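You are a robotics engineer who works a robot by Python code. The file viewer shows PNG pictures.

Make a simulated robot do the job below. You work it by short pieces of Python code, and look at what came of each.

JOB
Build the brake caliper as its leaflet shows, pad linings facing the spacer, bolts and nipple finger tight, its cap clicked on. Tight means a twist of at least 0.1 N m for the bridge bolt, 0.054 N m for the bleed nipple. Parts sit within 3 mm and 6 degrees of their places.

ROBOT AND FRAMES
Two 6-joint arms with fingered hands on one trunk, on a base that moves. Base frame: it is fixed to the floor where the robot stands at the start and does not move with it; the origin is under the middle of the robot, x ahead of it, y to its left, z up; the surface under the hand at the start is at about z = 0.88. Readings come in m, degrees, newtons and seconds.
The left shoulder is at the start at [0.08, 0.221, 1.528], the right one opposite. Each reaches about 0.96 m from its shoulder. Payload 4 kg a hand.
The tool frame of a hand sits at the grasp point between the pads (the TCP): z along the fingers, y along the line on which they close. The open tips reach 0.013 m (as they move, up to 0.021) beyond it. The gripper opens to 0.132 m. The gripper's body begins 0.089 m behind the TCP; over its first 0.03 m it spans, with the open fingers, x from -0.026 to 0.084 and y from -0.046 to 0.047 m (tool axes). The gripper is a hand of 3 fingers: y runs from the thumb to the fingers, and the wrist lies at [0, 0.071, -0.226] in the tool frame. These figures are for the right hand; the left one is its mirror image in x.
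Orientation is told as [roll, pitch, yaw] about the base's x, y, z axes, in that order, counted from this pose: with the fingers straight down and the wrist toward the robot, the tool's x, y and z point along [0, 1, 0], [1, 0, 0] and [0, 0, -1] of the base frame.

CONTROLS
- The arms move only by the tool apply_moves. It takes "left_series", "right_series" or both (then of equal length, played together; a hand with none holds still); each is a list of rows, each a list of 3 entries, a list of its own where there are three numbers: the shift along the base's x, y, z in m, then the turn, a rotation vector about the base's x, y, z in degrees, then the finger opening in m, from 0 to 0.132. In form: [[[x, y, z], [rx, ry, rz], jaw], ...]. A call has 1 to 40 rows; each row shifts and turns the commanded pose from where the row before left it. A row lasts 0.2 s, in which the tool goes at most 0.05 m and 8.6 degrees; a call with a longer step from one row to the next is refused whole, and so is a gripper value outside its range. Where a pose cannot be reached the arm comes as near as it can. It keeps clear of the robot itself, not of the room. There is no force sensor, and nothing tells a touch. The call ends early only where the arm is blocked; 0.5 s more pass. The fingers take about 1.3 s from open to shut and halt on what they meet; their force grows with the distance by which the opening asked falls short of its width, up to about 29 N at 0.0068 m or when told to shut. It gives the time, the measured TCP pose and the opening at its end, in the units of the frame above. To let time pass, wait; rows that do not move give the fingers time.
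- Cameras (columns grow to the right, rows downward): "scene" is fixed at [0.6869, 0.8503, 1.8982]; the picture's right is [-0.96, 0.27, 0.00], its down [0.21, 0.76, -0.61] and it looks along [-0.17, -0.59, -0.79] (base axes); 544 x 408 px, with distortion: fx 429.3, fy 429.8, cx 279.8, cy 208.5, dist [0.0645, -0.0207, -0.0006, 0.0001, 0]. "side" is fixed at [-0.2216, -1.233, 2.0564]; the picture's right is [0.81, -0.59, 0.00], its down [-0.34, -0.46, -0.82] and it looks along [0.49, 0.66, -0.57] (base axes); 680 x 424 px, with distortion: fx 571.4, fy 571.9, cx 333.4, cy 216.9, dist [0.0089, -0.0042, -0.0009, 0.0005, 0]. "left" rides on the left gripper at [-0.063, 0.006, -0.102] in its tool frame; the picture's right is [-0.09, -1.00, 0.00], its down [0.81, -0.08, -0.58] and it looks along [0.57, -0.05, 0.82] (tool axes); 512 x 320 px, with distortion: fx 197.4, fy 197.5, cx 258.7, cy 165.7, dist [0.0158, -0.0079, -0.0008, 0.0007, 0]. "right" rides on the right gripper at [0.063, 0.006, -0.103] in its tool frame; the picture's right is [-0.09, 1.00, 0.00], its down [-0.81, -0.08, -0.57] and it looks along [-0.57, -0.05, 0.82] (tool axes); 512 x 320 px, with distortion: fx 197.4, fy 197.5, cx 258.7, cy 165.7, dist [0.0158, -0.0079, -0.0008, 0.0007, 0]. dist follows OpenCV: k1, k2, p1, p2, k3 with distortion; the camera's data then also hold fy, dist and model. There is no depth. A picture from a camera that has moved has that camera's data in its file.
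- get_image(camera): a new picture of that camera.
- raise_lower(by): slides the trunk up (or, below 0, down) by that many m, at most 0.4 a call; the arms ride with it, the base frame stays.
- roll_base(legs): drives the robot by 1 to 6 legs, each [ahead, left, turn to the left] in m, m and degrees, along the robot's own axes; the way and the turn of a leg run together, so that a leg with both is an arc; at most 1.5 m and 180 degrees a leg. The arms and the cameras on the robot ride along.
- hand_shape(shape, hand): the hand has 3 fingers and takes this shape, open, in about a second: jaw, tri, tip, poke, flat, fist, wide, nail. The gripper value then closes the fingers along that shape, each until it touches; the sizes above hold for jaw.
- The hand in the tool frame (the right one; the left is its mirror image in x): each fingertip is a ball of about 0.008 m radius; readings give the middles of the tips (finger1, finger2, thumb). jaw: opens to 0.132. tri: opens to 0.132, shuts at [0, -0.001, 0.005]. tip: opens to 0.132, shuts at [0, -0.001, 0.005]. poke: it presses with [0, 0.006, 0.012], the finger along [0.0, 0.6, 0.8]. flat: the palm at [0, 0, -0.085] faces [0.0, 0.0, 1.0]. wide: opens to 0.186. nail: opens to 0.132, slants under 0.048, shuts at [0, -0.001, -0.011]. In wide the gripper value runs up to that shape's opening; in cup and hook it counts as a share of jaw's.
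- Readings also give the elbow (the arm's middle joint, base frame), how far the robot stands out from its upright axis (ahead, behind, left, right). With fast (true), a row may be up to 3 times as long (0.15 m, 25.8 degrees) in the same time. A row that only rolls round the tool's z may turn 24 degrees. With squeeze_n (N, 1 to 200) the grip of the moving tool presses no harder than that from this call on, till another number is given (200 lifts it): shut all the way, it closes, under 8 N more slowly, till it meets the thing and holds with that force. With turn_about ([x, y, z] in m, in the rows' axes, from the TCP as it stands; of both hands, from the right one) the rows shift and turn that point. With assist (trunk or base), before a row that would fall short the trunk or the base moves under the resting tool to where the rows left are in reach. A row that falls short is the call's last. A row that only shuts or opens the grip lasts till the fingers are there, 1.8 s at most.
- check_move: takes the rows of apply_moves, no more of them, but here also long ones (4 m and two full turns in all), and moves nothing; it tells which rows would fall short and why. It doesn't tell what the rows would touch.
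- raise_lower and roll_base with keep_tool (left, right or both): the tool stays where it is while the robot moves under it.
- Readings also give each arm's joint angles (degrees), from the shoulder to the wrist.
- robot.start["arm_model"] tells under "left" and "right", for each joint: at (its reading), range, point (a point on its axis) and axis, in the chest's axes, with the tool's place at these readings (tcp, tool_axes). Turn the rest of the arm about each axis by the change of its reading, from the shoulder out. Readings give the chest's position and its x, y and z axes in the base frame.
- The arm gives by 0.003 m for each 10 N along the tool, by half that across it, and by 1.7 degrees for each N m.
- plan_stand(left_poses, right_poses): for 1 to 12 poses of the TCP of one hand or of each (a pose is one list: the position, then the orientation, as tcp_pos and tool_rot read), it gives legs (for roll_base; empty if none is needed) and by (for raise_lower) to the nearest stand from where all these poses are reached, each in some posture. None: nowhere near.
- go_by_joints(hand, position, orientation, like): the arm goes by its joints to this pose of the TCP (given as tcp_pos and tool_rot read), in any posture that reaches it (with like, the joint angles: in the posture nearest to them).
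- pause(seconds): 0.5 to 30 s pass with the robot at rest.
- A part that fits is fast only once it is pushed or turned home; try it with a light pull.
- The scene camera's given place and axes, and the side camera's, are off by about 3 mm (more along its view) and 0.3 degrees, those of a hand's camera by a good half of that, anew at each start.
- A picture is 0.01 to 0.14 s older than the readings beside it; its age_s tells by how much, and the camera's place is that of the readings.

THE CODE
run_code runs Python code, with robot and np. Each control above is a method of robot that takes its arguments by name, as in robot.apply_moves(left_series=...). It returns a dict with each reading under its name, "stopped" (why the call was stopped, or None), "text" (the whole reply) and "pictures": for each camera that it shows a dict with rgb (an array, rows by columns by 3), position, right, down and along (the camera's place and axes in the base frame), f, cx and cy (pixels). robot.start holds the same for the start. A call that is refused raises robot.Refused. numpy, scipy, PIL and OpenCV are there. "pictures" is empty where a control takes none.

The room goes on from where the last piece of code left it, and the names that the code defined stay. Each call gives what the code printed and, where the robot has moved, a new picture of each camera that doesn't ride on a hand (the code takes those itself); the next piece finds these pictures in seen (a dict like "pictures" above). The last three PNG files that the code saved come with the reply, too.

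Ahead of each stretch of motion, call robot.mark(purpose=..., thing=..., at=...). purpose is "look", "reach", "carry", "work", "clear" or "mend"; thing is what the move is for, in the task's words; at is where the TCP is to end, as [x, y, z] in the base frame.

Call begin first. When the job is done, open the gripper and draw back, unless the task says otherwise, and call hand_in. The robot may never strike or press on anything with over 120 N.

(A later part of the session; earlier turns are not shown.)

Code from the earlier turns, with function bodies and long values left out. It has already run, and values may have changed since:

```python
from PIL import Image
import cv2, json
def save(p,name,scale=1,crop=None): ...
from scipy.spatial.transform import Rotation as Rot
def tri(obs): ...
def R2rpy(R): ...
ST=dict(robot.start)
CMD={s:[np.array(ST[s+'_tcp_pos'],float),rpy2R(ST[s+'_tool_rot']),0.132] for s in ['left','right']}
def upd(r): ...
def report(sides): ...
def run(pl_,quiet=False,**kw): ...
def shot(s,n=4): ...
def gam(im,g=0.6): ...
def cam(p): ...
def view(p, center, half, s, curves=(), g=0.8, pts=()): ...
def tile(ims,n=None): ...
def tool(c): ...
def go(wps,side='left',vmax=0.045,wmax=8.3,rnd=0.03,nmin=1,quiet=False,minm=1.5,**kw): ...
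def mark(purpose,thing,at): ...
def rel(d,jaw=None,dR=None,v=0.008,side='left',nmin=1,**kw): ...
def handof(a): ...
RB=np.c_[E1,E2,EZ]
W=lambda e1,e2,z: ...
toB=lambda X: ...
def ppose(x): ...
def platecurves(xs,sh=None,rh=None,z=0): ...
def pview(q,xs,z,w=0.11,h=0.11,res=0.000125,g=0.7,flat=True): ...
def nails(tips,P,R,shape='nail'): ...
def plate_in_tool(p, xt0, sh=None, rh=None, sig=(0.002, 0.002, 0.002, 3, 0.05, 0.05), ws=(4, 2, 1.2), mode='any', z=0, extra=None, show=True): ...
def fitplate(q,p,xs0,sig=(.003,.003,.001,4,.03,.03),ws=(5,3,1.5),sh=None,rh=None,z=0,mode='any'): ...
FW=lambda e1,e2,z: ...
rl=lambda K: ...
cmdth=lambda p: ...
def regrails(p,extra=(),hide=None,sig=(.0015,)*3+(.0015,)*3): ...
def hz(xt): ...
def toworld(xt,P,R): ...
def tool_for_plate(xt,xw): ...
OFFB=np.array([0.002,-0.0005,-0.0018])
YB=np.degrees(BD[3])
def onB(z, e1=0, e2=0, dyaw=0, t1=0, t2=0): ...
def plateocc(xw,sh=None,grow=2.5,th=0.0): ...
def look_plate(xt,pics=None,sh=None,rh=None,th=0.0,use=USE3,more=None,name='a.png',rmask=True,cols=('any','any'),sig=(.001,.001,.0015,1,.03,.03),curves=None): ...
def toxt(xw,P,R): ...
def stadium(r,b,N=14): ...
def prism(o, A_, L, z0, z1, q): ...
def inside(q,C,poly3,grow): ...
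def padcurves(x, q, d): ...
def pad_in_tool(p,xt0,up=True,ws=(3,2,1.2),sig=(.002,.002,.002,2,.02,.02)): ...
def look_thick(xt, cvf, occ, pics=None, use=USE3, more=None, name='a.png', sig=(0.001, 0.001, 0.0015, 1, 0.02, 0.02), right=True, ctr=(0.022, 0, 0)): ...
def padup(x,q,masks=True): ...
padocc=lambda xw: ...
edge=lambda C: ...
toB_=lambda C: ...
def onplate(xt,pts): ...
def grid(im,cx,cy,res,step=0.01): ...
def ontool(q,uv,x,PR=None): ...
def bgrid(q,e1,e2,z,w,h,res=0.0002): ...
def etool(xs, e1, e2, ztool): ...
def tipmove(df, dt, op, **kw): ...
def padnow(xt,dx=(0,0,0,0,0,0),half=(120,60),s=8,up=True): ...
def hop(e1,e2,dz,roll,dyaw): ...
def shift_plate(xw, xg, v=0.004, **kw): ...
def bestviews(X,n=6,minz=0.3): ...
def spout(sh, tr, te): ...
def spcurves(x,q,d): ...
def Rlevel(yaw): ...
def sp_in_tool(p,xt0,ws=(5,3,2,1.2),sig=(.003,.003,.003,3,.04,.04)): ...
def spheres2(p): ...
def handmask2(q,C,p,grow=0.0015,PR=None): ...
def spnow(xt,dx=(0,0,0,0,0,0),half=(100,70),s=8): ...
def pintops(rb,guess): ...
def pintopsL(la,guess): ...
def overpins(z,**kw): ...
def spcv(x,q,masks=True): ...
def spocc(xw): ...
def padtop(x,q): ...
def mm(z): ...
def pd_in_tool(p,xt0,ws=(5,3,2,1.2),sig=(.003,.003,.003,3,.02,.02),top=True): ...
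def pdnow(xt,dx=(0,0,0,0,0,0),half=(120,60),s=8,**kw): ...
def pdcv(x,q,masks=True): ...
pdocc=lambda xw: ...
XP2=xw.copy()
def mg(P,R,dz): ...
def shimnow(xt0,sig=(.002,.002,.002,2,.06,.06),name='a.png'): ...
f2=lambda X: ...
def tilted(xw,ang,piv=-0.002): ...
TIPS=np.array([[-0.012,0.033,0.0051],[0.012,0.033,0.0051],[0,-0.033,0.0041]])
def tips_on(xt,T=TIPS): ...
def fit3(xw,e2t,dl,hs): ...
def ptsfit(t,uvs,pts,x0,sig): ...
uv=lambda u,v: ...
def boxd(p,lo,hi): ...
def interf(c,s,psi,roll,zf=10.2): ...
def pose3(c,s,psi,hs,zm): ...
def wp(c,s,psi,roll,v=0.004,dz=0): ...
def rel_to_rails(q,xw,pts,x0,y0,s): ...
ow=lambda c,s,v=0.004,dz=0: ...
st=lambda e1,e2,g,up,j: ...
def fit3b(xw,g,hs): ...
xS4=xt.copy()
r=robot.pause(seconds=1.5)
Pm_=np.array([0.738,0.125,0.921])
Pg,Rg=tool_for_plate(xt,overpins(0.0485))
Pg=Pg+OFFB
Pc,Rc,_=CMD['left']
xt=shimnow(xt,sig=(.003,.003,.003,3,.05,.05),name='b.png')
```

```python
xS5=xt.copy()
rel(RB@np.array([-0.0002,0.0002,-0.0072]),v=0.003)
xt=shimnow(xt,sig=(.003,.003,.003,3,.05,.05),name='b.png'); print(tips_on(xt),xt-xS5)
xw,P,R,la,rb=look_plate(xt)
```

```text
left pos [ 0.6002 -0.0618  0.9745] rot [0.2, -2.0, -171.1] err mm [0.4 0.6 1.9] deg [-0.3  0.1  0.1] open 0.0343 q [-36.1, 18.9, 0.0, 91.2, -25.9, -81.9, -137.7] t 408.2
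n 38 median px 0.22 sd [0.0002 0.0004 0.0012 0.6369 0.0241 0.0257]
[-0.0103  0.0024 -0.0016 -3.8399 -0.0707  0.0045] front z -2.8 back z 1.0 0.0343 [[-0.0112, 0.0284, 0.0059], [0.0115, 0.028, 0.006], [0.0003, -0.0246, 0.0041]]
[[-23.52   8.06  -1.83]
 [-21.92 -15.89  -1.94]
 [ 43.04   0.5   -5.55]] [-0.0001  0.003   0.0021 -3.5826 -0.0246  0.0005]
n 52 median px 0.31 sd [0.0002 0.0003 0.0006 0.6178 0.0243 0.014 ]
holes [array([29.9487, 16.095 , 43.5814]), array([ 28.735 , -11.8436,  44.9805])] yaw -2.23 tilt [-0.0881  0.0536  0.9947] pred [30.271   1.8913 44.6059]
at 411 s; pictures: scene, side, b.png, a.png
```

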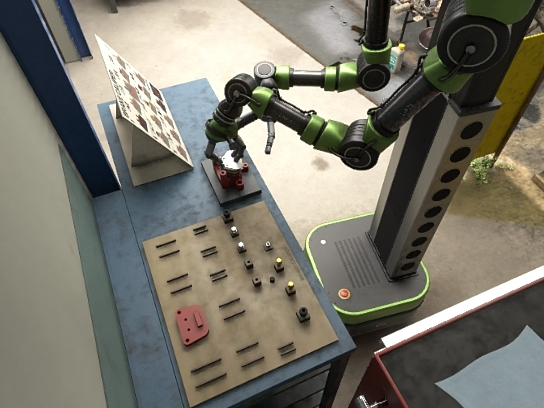

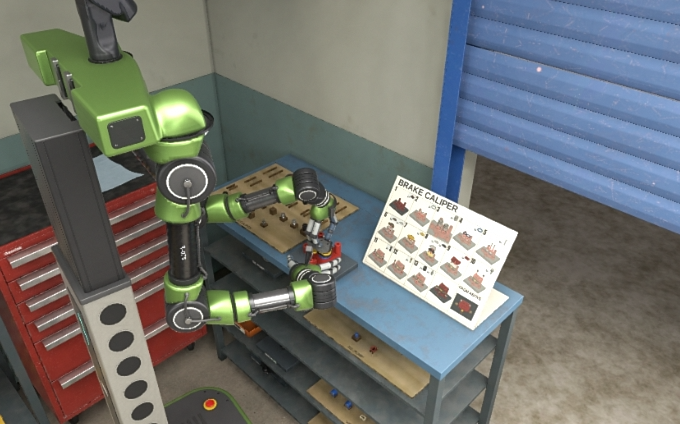

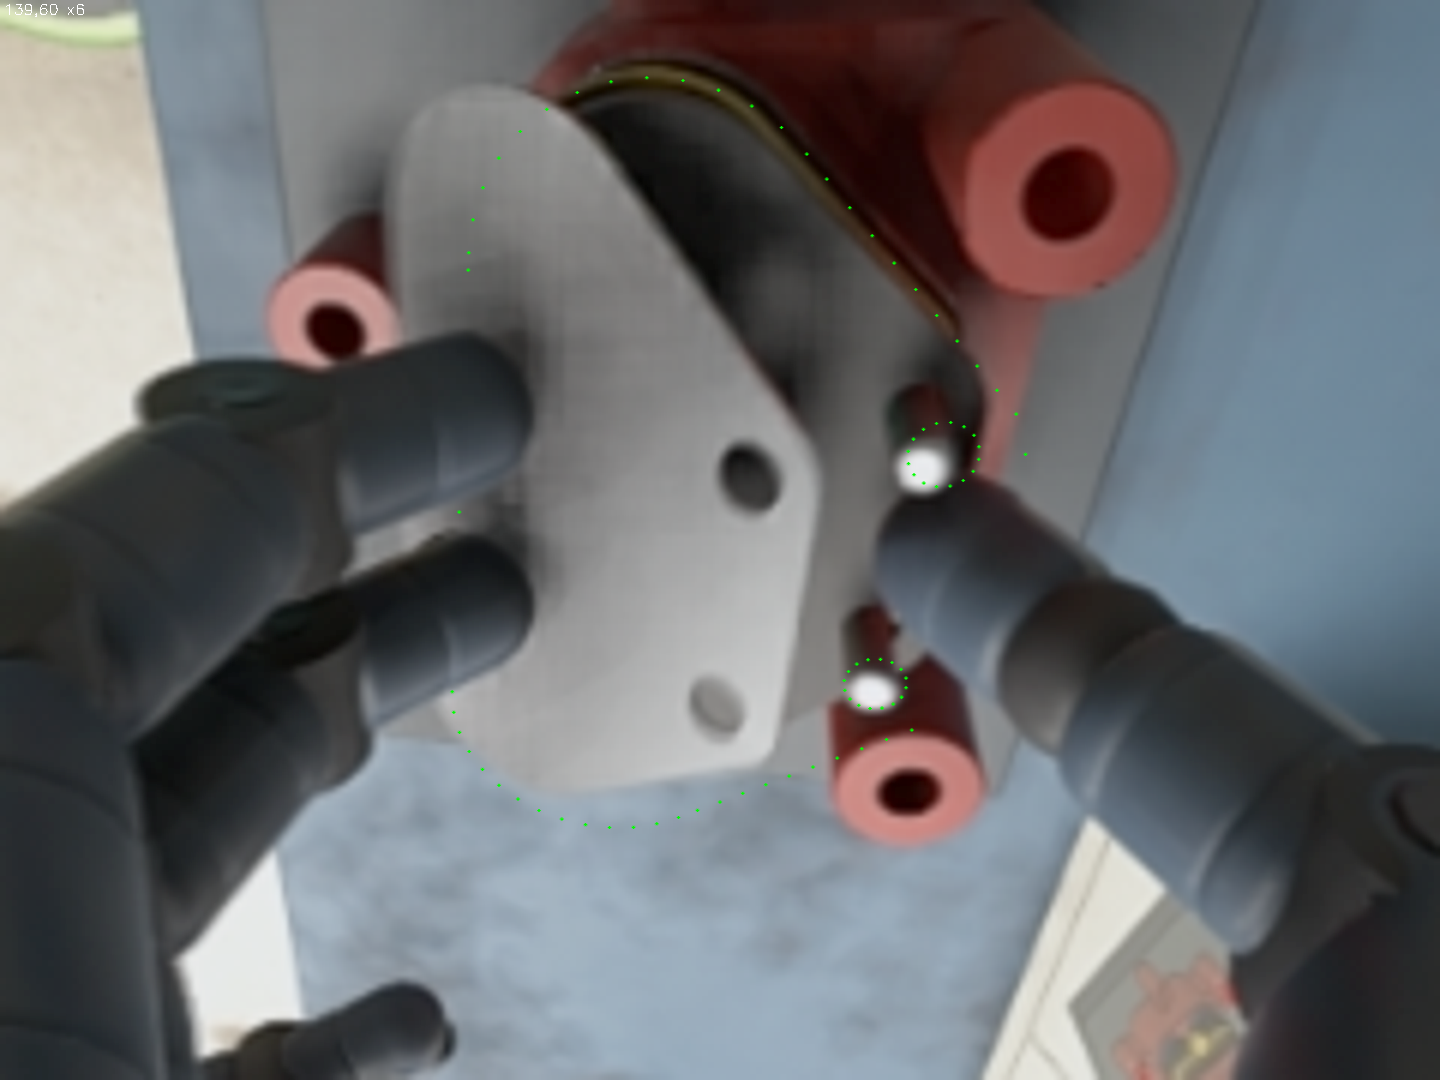

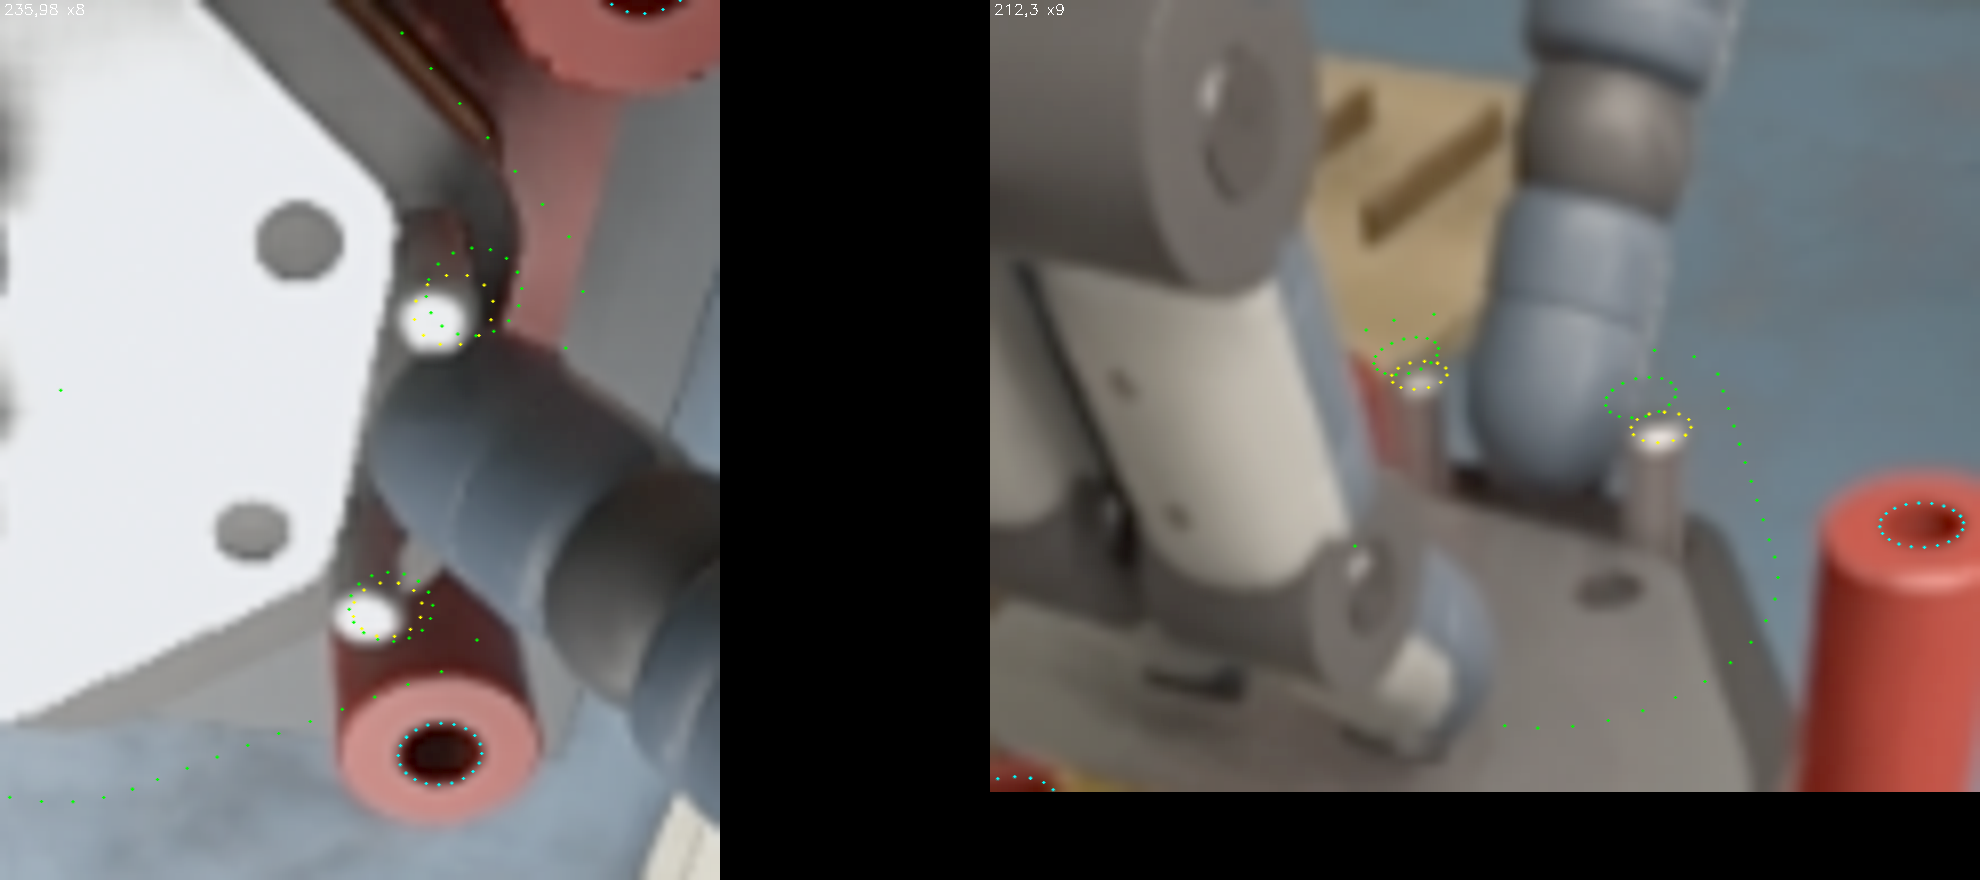

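```python
a=shot('left',8); b=shot('right',8); report(['left'])
save(tile([cv2.resize(gam(a['rgb'],0.8)[30:250,120:360],None,fx=4,fy=4,interpolation=cv2.INTER_CUBIC),cv2.resize(gam(b['rgb'],0.8)[0:190,160:360],None,fx=5,fy=5,interpolation=cv2.INTER_CUBIC)]),'a.png')
```

```text
left pos [ 0.6002 -0.0618  0.9745] rot [0.2, -2.0, -171.1] err mm [0.4 0.6 1.9] deg [-0.3  0.1  0.1] open 0.0343 q [-36.1, 18.9, 0.0, 91.2, -25.9, -81.9, -137.7] t 408.2
at 413 s; pictures: a.png
```

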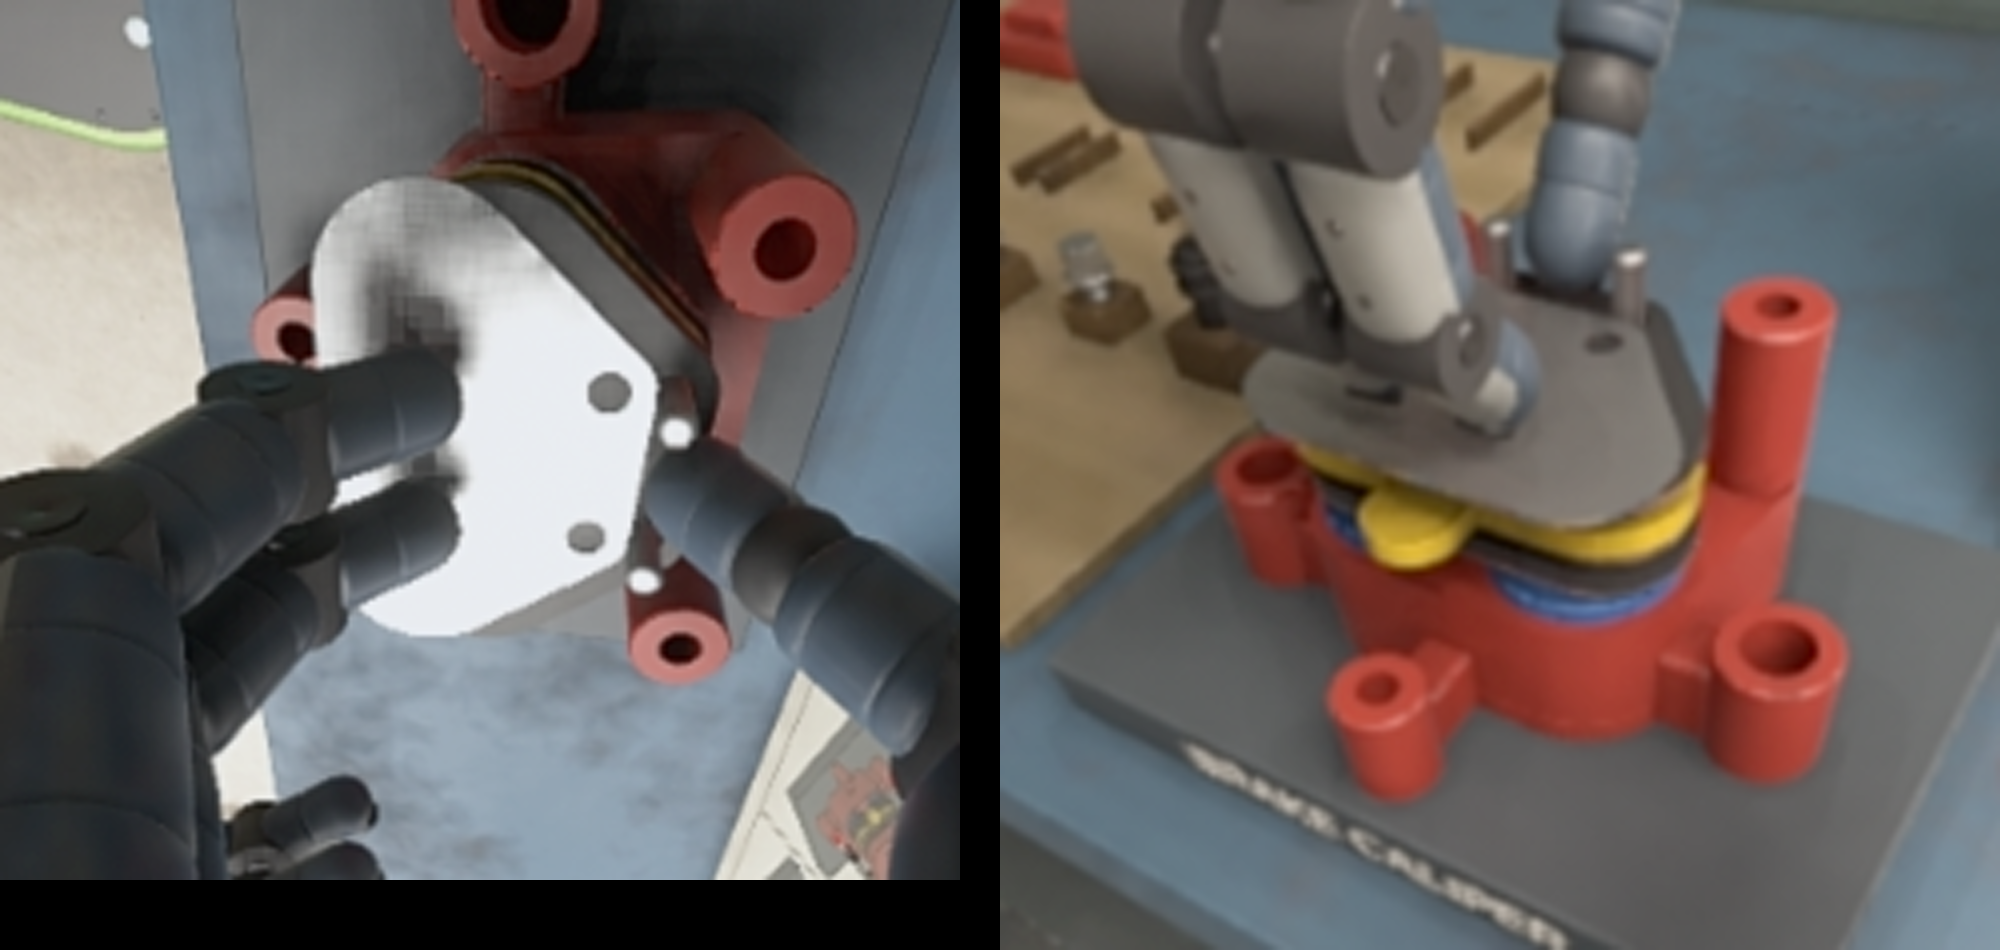

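```python
a['tips']=[[-0.012,0.021,0.005],[0.012,0.021,0.005],[0,-0.0235,0.004]]; a['open']=0.028
H=handof(a); xg=onB(0.0315,e1=-0.011)
xw,P,R,la,rb=look_plate(toxt(xg,H['P']+[-0.0015,-0.0005,-0.001],H['R']),pics=(a,b),sig=(.003,.003,.001,3,.02,.02),more=plateocc(XP2))
u1=lambda u,v:(120+(u+.5)/4-.5,30+(v+.5)/4-.5); u2=lambda u,v:(160+(u-1000+.5)/5-.5,(v+.5)/5-.5)
for p1,p2 in (((676,432),(1499,227)),((644,579),(1631,257))):
    X,e=tri([(la,u1(*p1)),(rb,u2(*p2))]); print('pin top',toB(X)*1e3,e)
print('tool',toB(P)*1e3)
```

```text
n 150 median px 0.15 sd [0.0001 0.0001 0.0002 0.3058 0.0067 0.0071]
holes [array([17.8056, 13.3186, 32.2291]), array([ 17.6932, -14.6809,  32.0961])] yaw -0.24 tilt [-0.0189 -0.0047  0.9998] pred [18.608   0.7024 31.9766]
pin top [27.6969 12.9632 42.5221] [array([0., 0.]), array([-0.,  0.])]
pin top [ 27.5103 -14.6237  42.4982] [array([-0.1, -0.1]), array([ 0.1, -0.1])]
tool [11.6854  1.2405 44.794 ]
at 413 s; pictures: a.png
```

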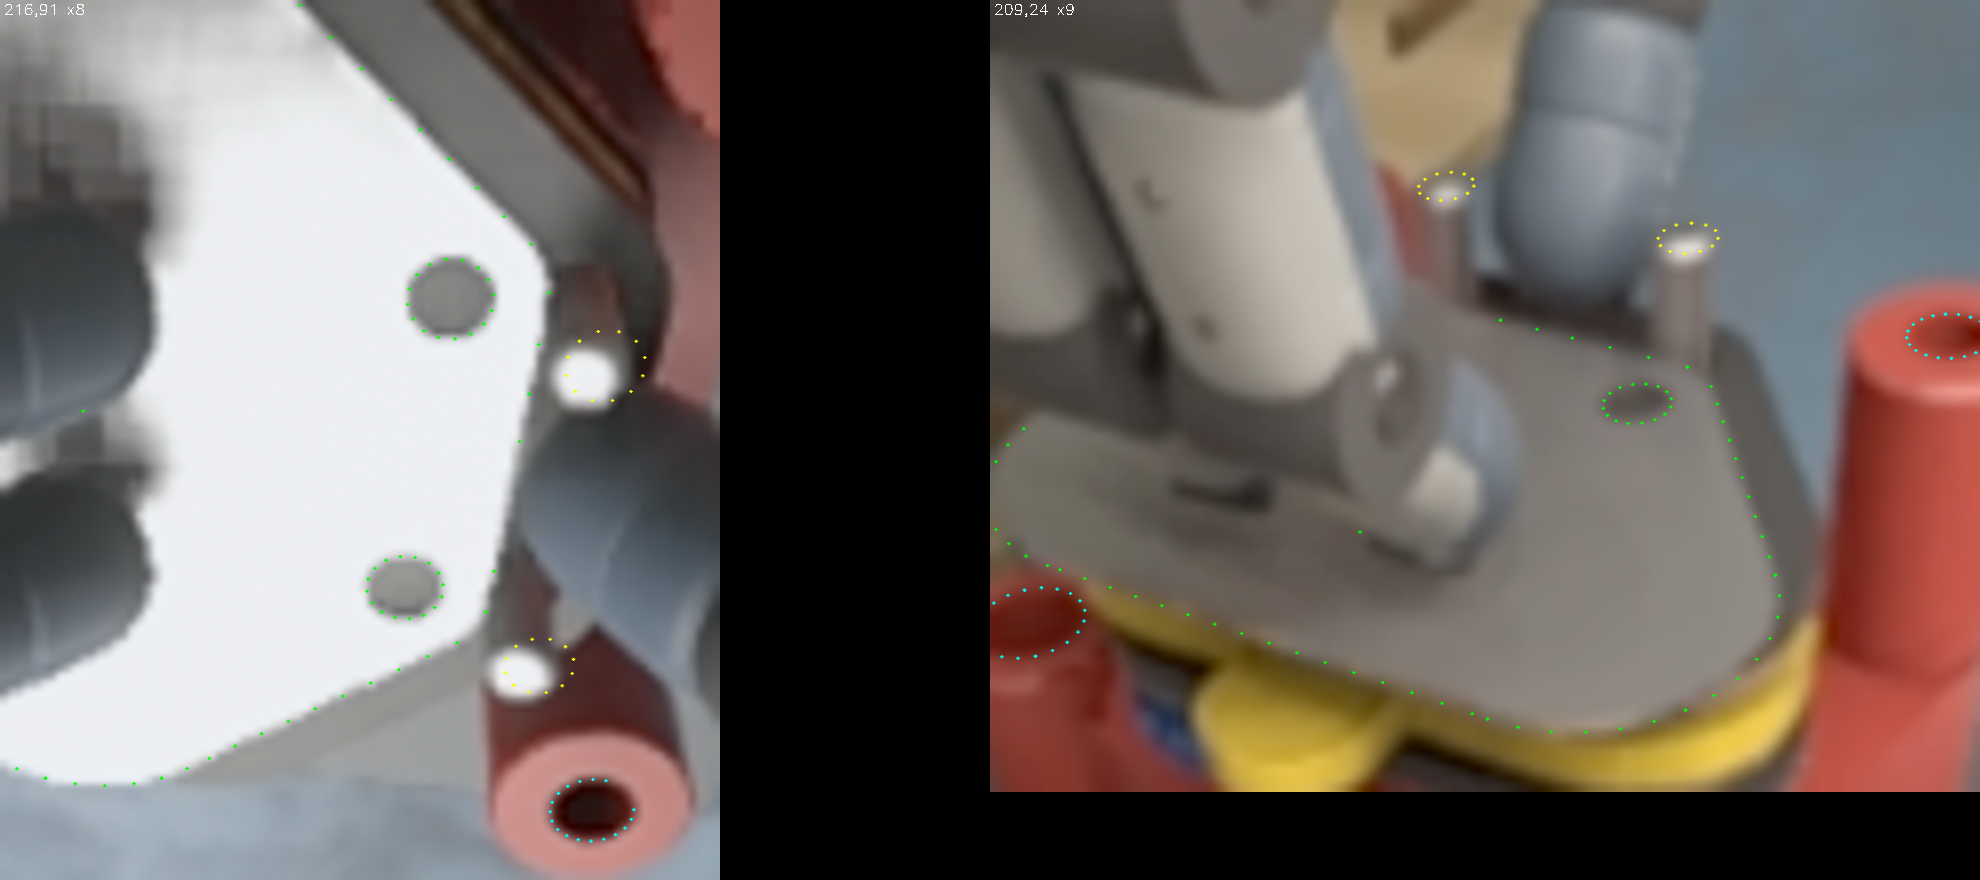

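```python
XSH=xw.copy(); Pc,Rc,_=CMD['left']
mark('mend','second shim',W(0.020,-0.0007,0.040))
R1=Rlevel(YB-180-0.2); P1=Pc+RB@np.array([-0.0005,-0.0017,0.003])
run({'left':[[Pc+[0,0,0.002],Rc,0.04],[P1+[0,0,0.001],R1,0.072],[P1,R1,0.072],[P1,R1,0.072],[P1,R1,0.072]]})
a=shot('left',8); b=shot('right',8); H=handof(a)
xw,P,R,la,rb=look_plate(toxt(XSH,H['P']+[-0.001,-0.0005,-0.001],H['R']),pics=(a,b),sig=(.003,.003,.001,3,.02,.02),more=plateocc(XP2))
print('tips',[toB(P+R@np.array(v))*1e3 for v in ST['left_fingertips']],ST['left_fingertips'])
save(tile([view(la,W(0.005,0,0.03),(100,100),5,[platecurves(XP2)[0]],g=0.8),view(rb,W(0.0,0,0.03),(80,70),6,[platecurves(XP2)[0]],g=0.8)]),'b.png')
```

```text
left pos [ 0.6003 -0.0623  0.9775] rot [0.2, -0.3, -171.7] err mm [0.8 1.8 1.9] deg [-0.2  0.3  0.1] open 0.0725 q [-36.8, 18.1, 0.0, 92.3, -27.2, -81.0, -137.6] t 414.4
n 158 median px 0.13 sd [0.0001 0.0001 0.0003 0.2725 0.0096 0.0067]
holes [array([16.5398, 13.4719, 32.208 ]), array([ 16.4904, -14.5272,  31.9916])] yaw -0.1 tilt [-0.0001 -0.0077  1.    ] pred [17.6413 -0.6103 32.4157]
tips [array([-33.6008,  11.6789,  41.2879]), array([-32.8289, -12.0139,  43.0973]), array([56.2883,  0.0434, 42.4598])] [[-0.0119, 0.0445, 0.0061], [0.0118, 0.0437, 0.0044], [-0.0004, -0.0454, 0.0045]]
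at 414 s; pictures: scene, side, a.png, b.png
```

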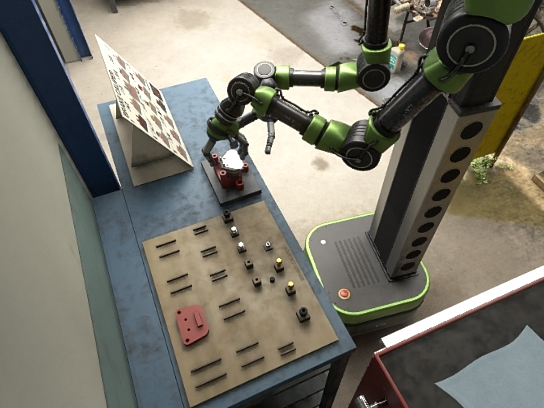

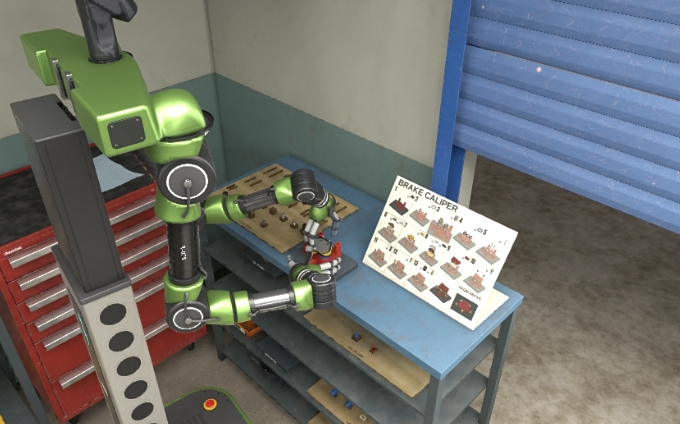

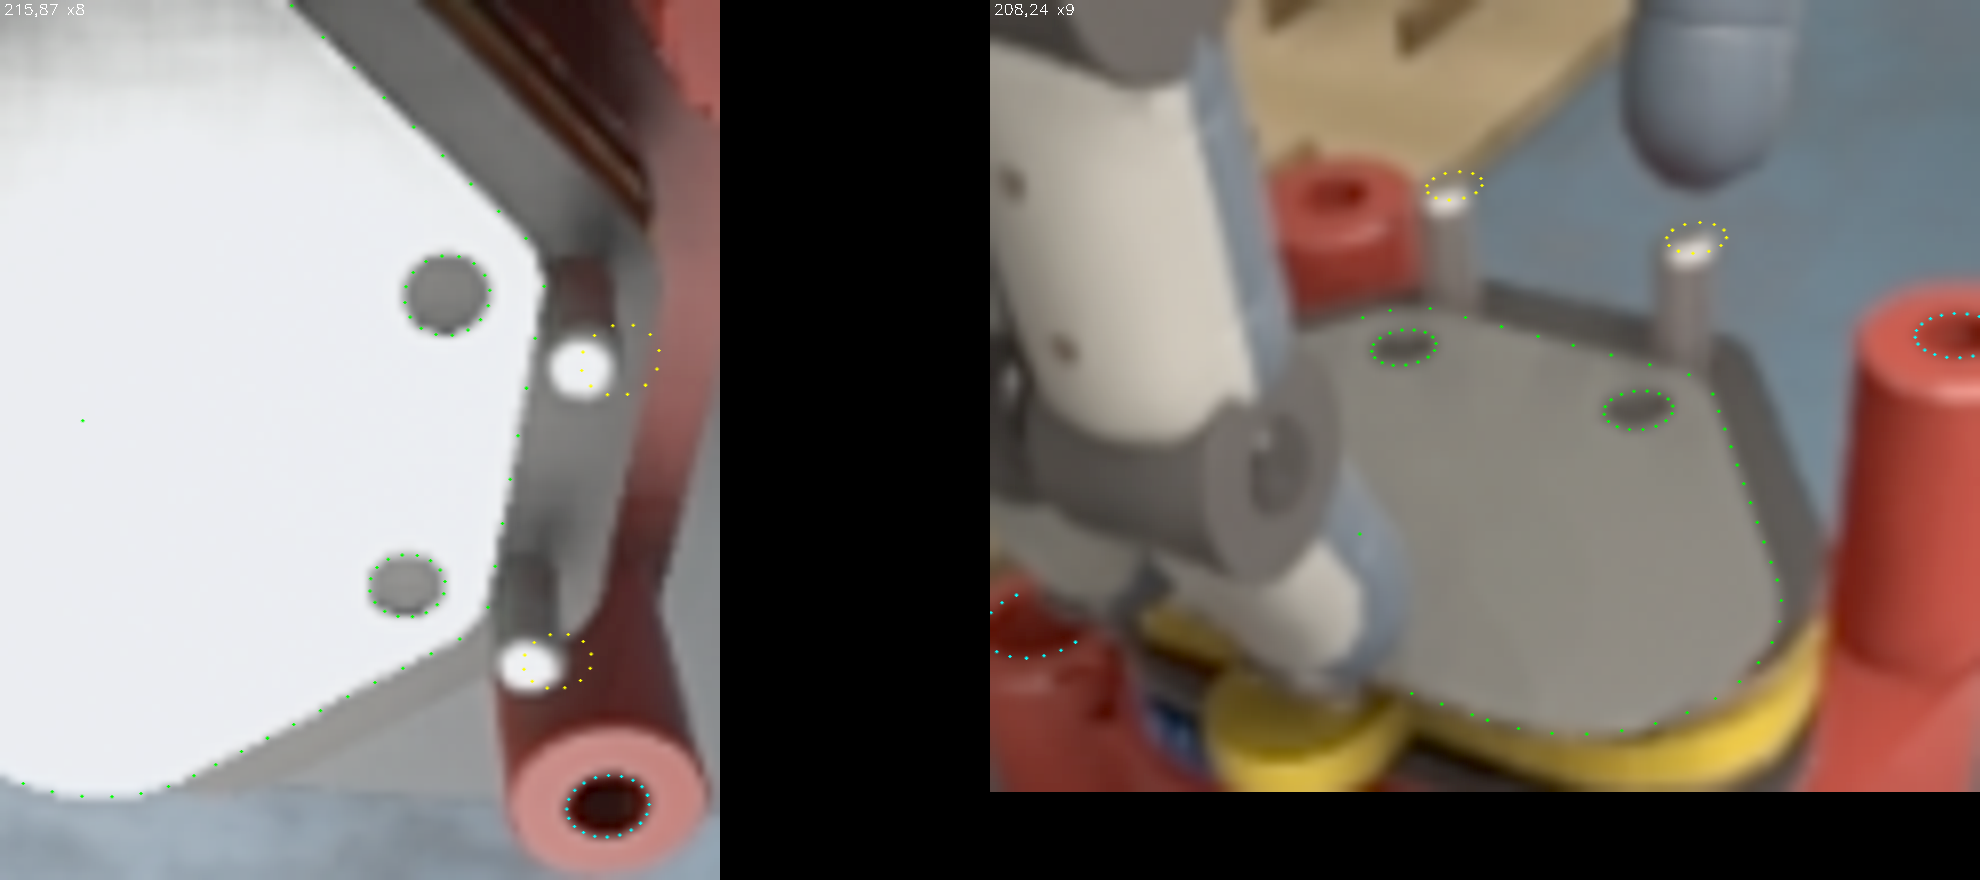

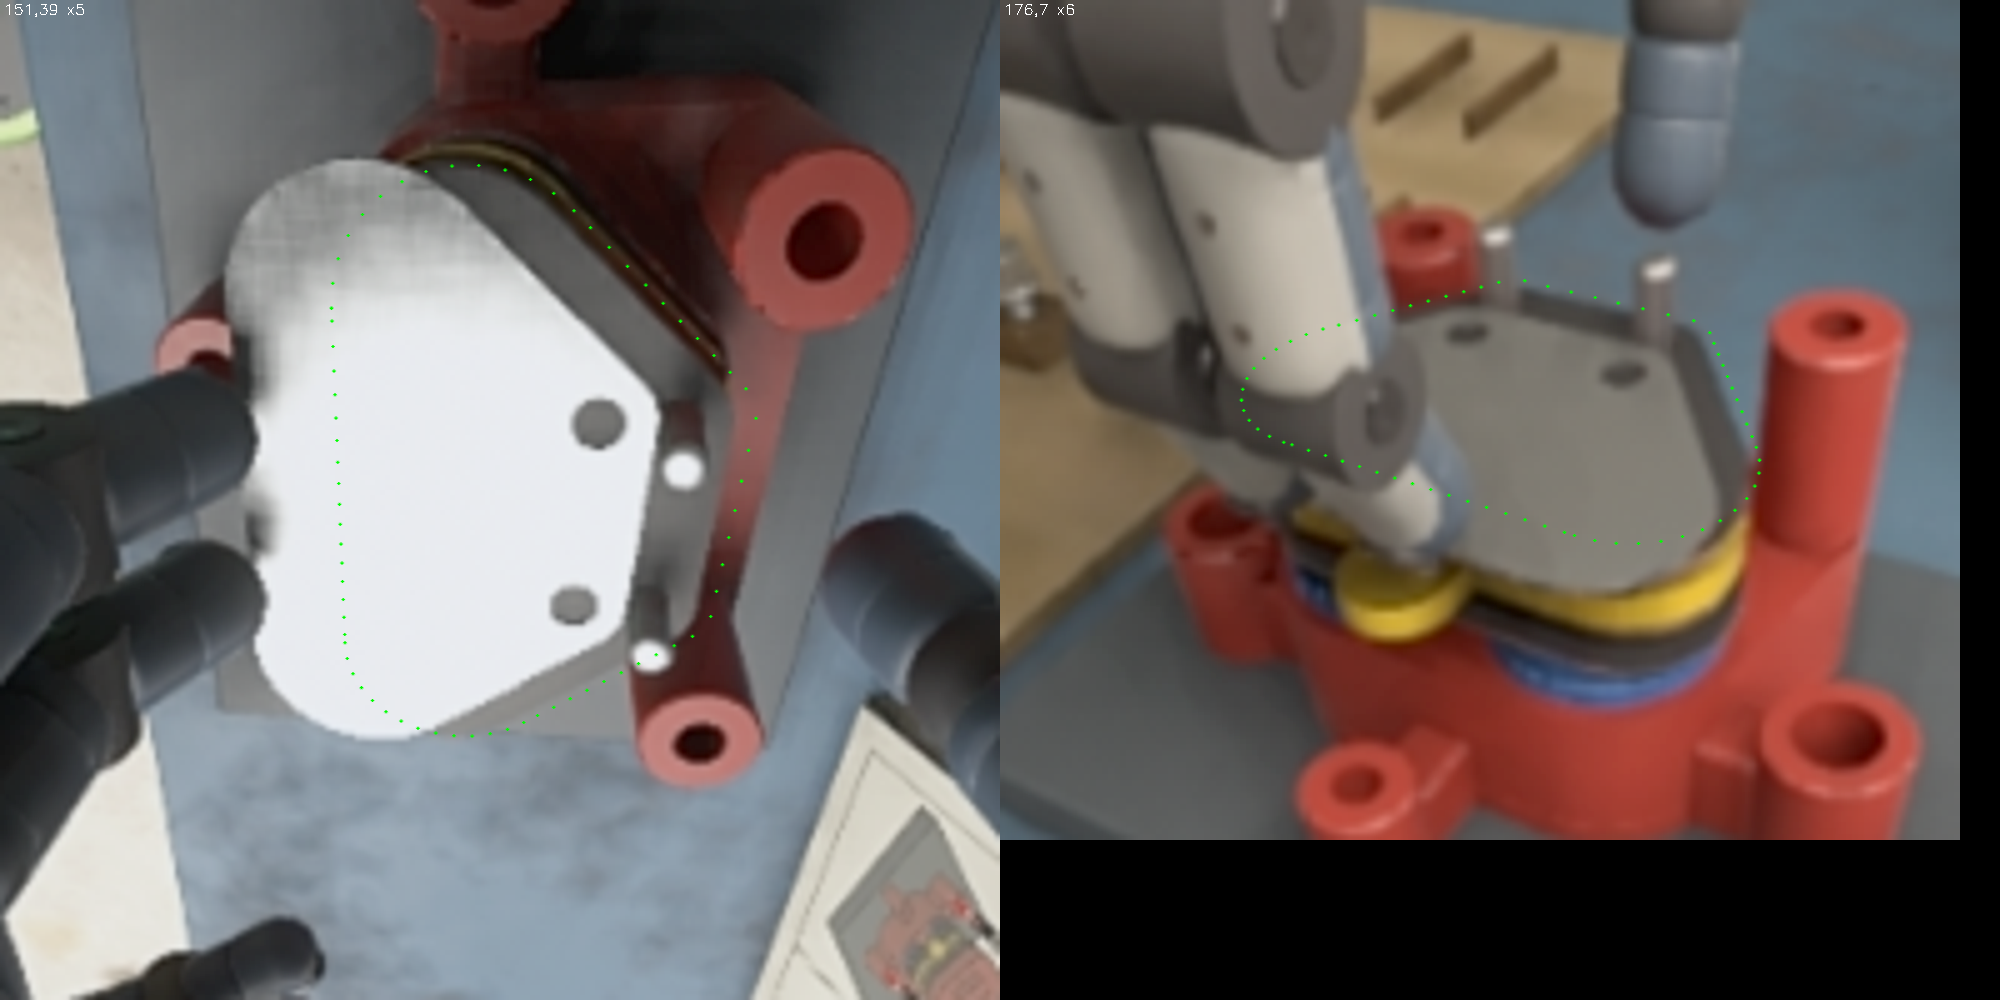

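```python
import inspect
a=shot('left',8); b=shot('right',8)
save(tile([gam(np.array(Image.fromarray(a['rgb']).resize((1024,640),Image.BICUBIC)),0.8),gam(np.array(Image.fromarray(b['rgb']).resize((1024,640),Image.BICUBIC)),0.8)],1),'a.png')
s=robot.get_image(camera='scene')['pictures']['scene']; save(s,'b.png',2.5)
print(xw, XP2, CMD['left'], ST['left_fingertips'])
```

```text
[ 0.5756 -0.0659  0.9617  8.2849  0.001  -0.0077] [ 0.5881 -0.0639  0.96    8.784   0.0037 -0.0071] [array([ 0.5995, -0.0641,  0.9756]), array([[ 0.1424, -0.9898,  0.    ],
       [-0.9898, -0.1424,  0.    ],
       [ 0.    ,  0.    , -1.    ]]), 0.072] [[-0.0119, 0.0445, 0.0061], [0.0118, 0.0437, 0.0044], [-0.0004, -0.0454, 0.0045]]
at 414 s; pictures: a.png, b.png
```

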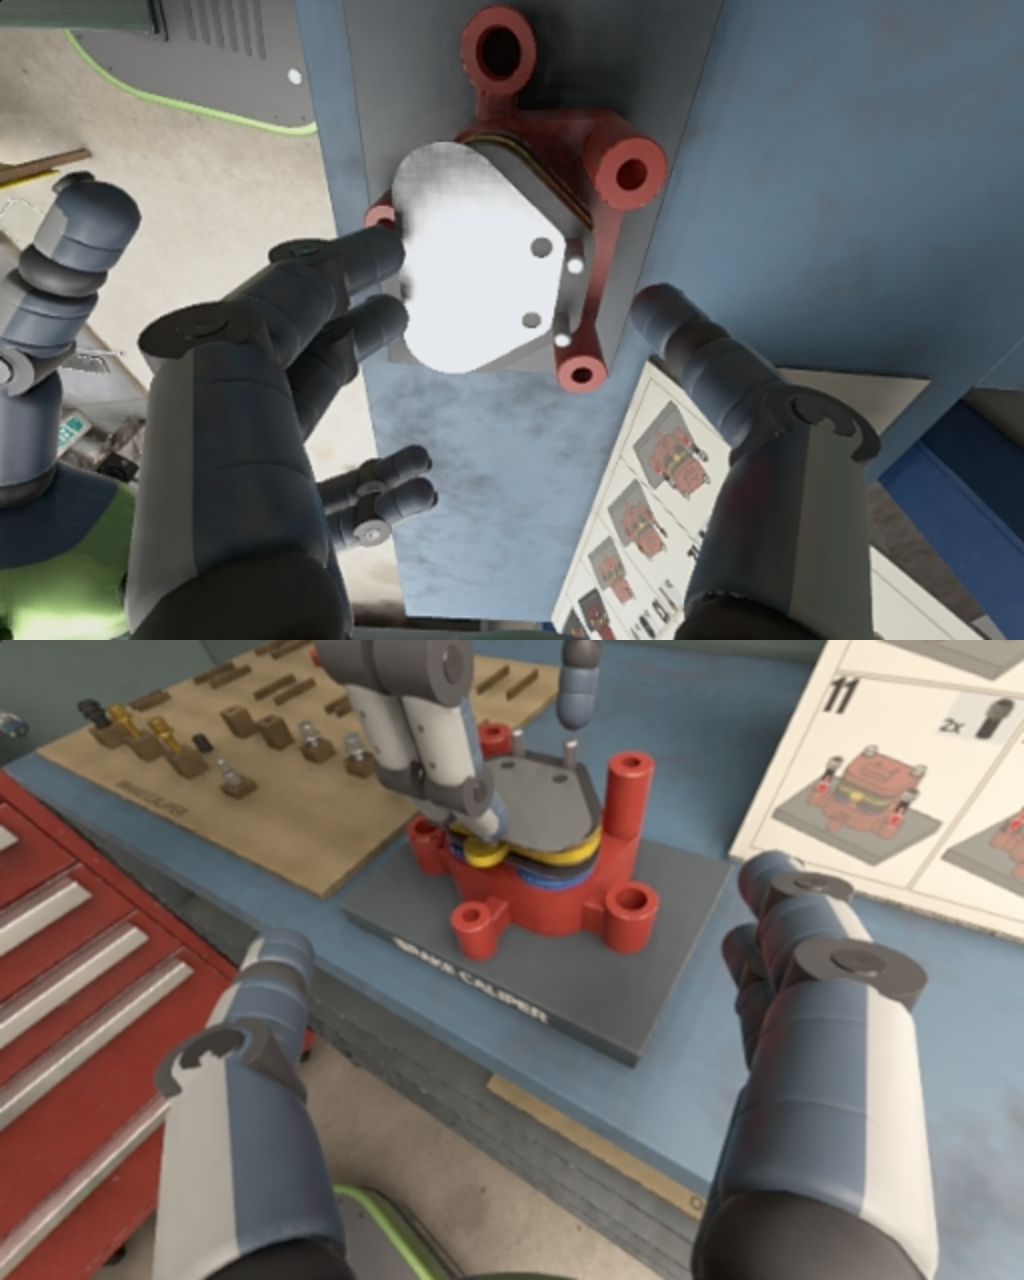

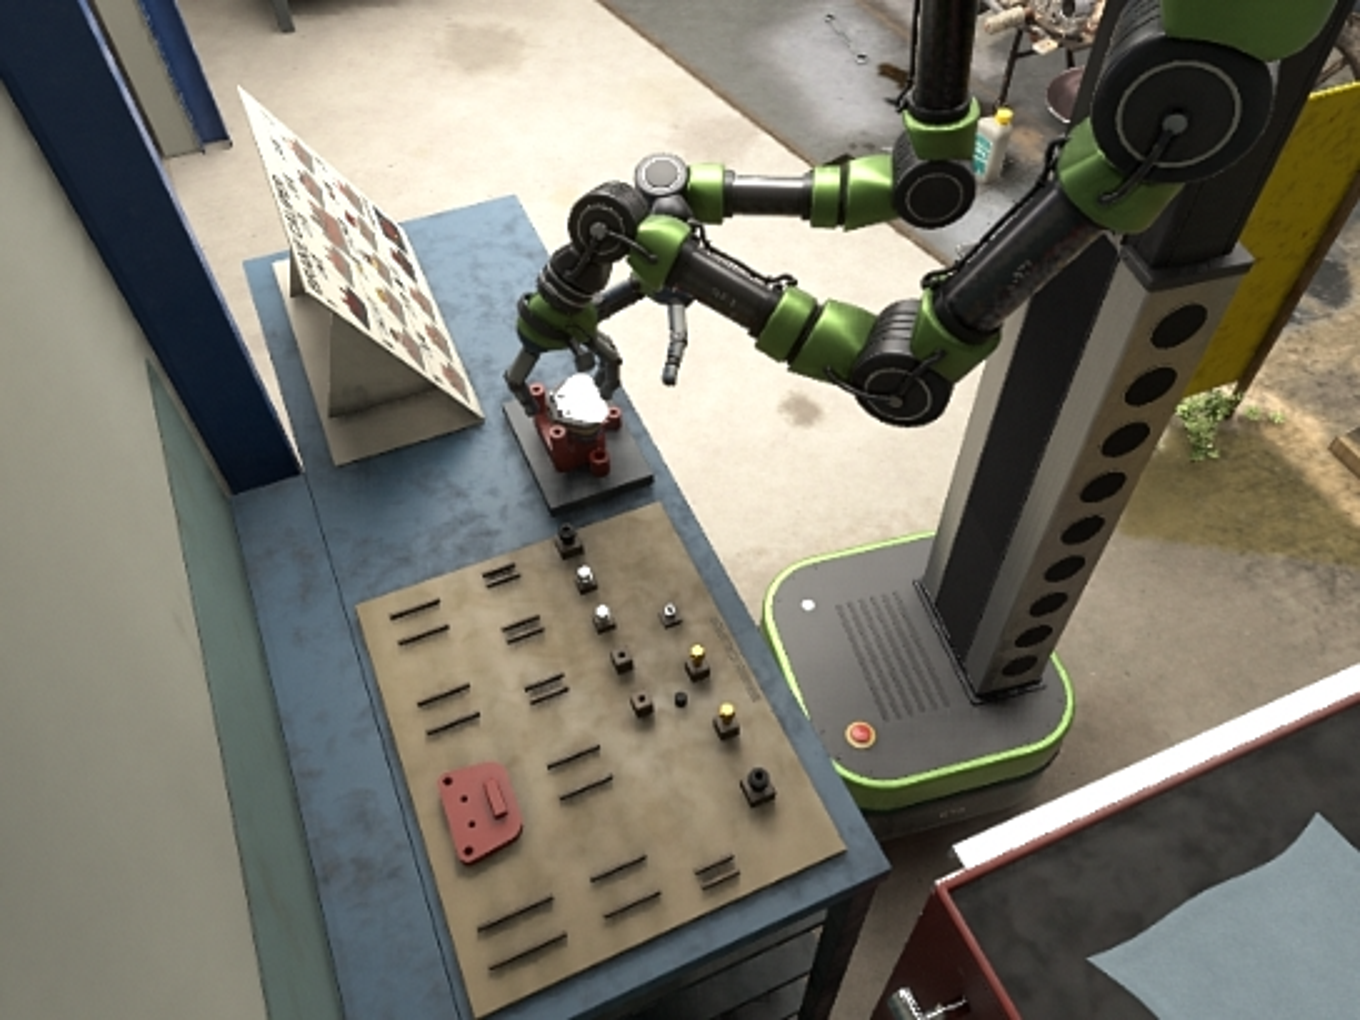

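```python
print(TIPS)
P,R=tool(cam(a)); 
x,P,R,la,rb=look_plate(toxt(xw,P,R),pics=(a,b),more=plateocc(XP2))
def tipsB(P,R,tips=None): return np.round([toB(P+R@np.array(t))*1e3 for t in (tips or ST['left_fingertips'])],1)
print(tipsB(P,R)); print(np.round(Rot.from_matrix(R@CMD['left'][1].T).as_rotvec(degrees=True),2), (P-CMD['left'][0])*1e3)
o,A_=ppose(x); print('front edge',toB(o+A_@[-0.0175,0.012,0])*1e3,toB(o+A_@[-0.0175,-0.012,0])*1e3)
```

```text
[[-0.012   0.033   0.0051]
 [ 0.012   0.033   0.0051]
 [ 0.     -0.033   0.0041]]
n 159 median px 0.14 sd [0.0001 0.0001 0.0003 0.2742 0.0091 0.0066]
holes [array([16.5496, 13.4655, 32.2161]), array([ 16.4888, -14.5334,  31.9798])] yaw -0.12 tilt [ 0.001  -0.0084  1.    ] pred [15.343  -0.7948 31.3631]
[[-33.6  11.7  41.3]
 [-32.8 -12.   43.1]
 [ 56.3   0.1  42.5]]
[-0.31  0.26  0.11] [-0.7843  1.8525  1.2237]
front edge [-29.9546  11.5662  32.2452] [-30.0068 -12.4329  32.0426]
at 414 s; pictures: a.png
```

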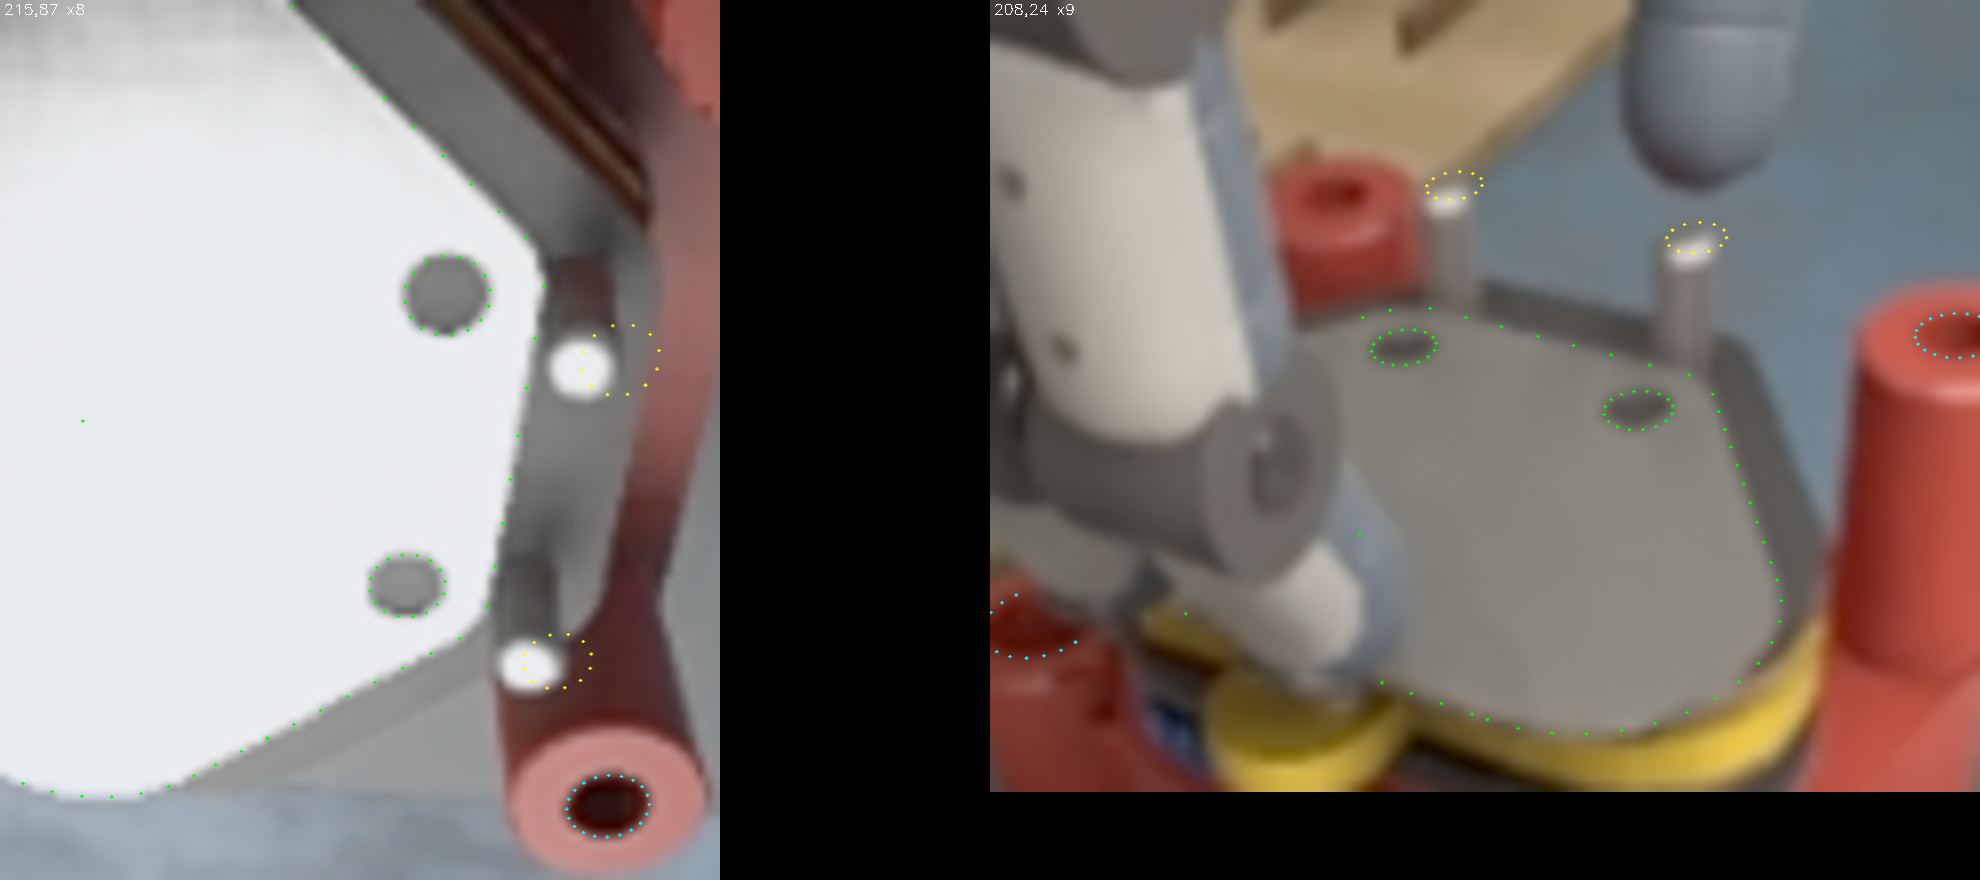

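```python
xw=x.copy()
d=RB@np.array([-0.0008,0,-0.009])
mark('mend','second shim: tip it up over the pins',CMD['left'][0]+d)
rel(d,v=0.003)
def seesaw(th,u,name='a.png',pics=None,dyaw=0,e2=-0.0005):
    a,b=pics or (shot('left',8),shot('right',8)); P,R=tool(cam(a))
    t=np.radians(th); C=np.array([-0.020,0.0303]); hx=C+np.array([np.cos(t),np.sin(t)])*(0.0465-u)+np.array([-np.sin(t),np.cos(t)])*0.0012
    x0=onB(hx[1],hx[0]-0.029,e2,dyaw,-np.tan(t),0)
    x,P,R,la,rb=look_plate(toxt(x0,P,R),pics=(a,b),more=plateocc(XP2),sig=(.002,.002,.003,2,.08,.05),name=name)
    o,A_=ppose(x); print('tips',tipsB(P,R).tolist()); print('front edge',toB(o+A_@[-0.0175,0.012,0])*1e3,toB(o+A_@[-0.0175,-0.012,0])*1e3,'back',toB(o+A_@[0.0365,0.014,0])*1e3,toB(o+A_@[0.0365,-0.014,0])*1e3)
    return x,P,R,la,rb,a,b
x,P,R,la,rb,a,b=seesaw(22,0.010)
save(tile([view(q,W(0,0,0.03),(90,70),5,g=0.75) for q in (la,rb)]),'b.png')
```

```text
left pos [ 0.5983 -0.063   0.9697] rot [0.2, -0.3, -171.7] err mm [-0.4  1.2  3.1] deg [-0.2  0.3  0.1] open 0.0724 q [-37.0, 17.7, 0.0, 91.5, -27.3, -80.0, -136.9] t 415.6
n 98 median px 0.17 sd [0.0001 0.0002 0.0004 0.4921 0.0117 0.009 ]
holes [array([15.1909, 13.3743, 41.7242]), array([ 14.9416, -14.6225,  41.3834])] yaw -0.7 tilt [-0.2666 -0.0094  0.9637] pred [13.1585 -0.6149 45.3297]
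tips [[-34.6, 11.6, 35.0], [-34.6, -12.6, 35.0], [54.5, -0.7, 34.4]]
front edge [-29.6415  11.9244  29.3061] [-29.8551 -12.0729  29.014 ] back [22.419  13.2857 43.7232] [ 22.1698 -14.7112  43.3824]
at 416 s; pictures: scene, side, a.png, b.png
```

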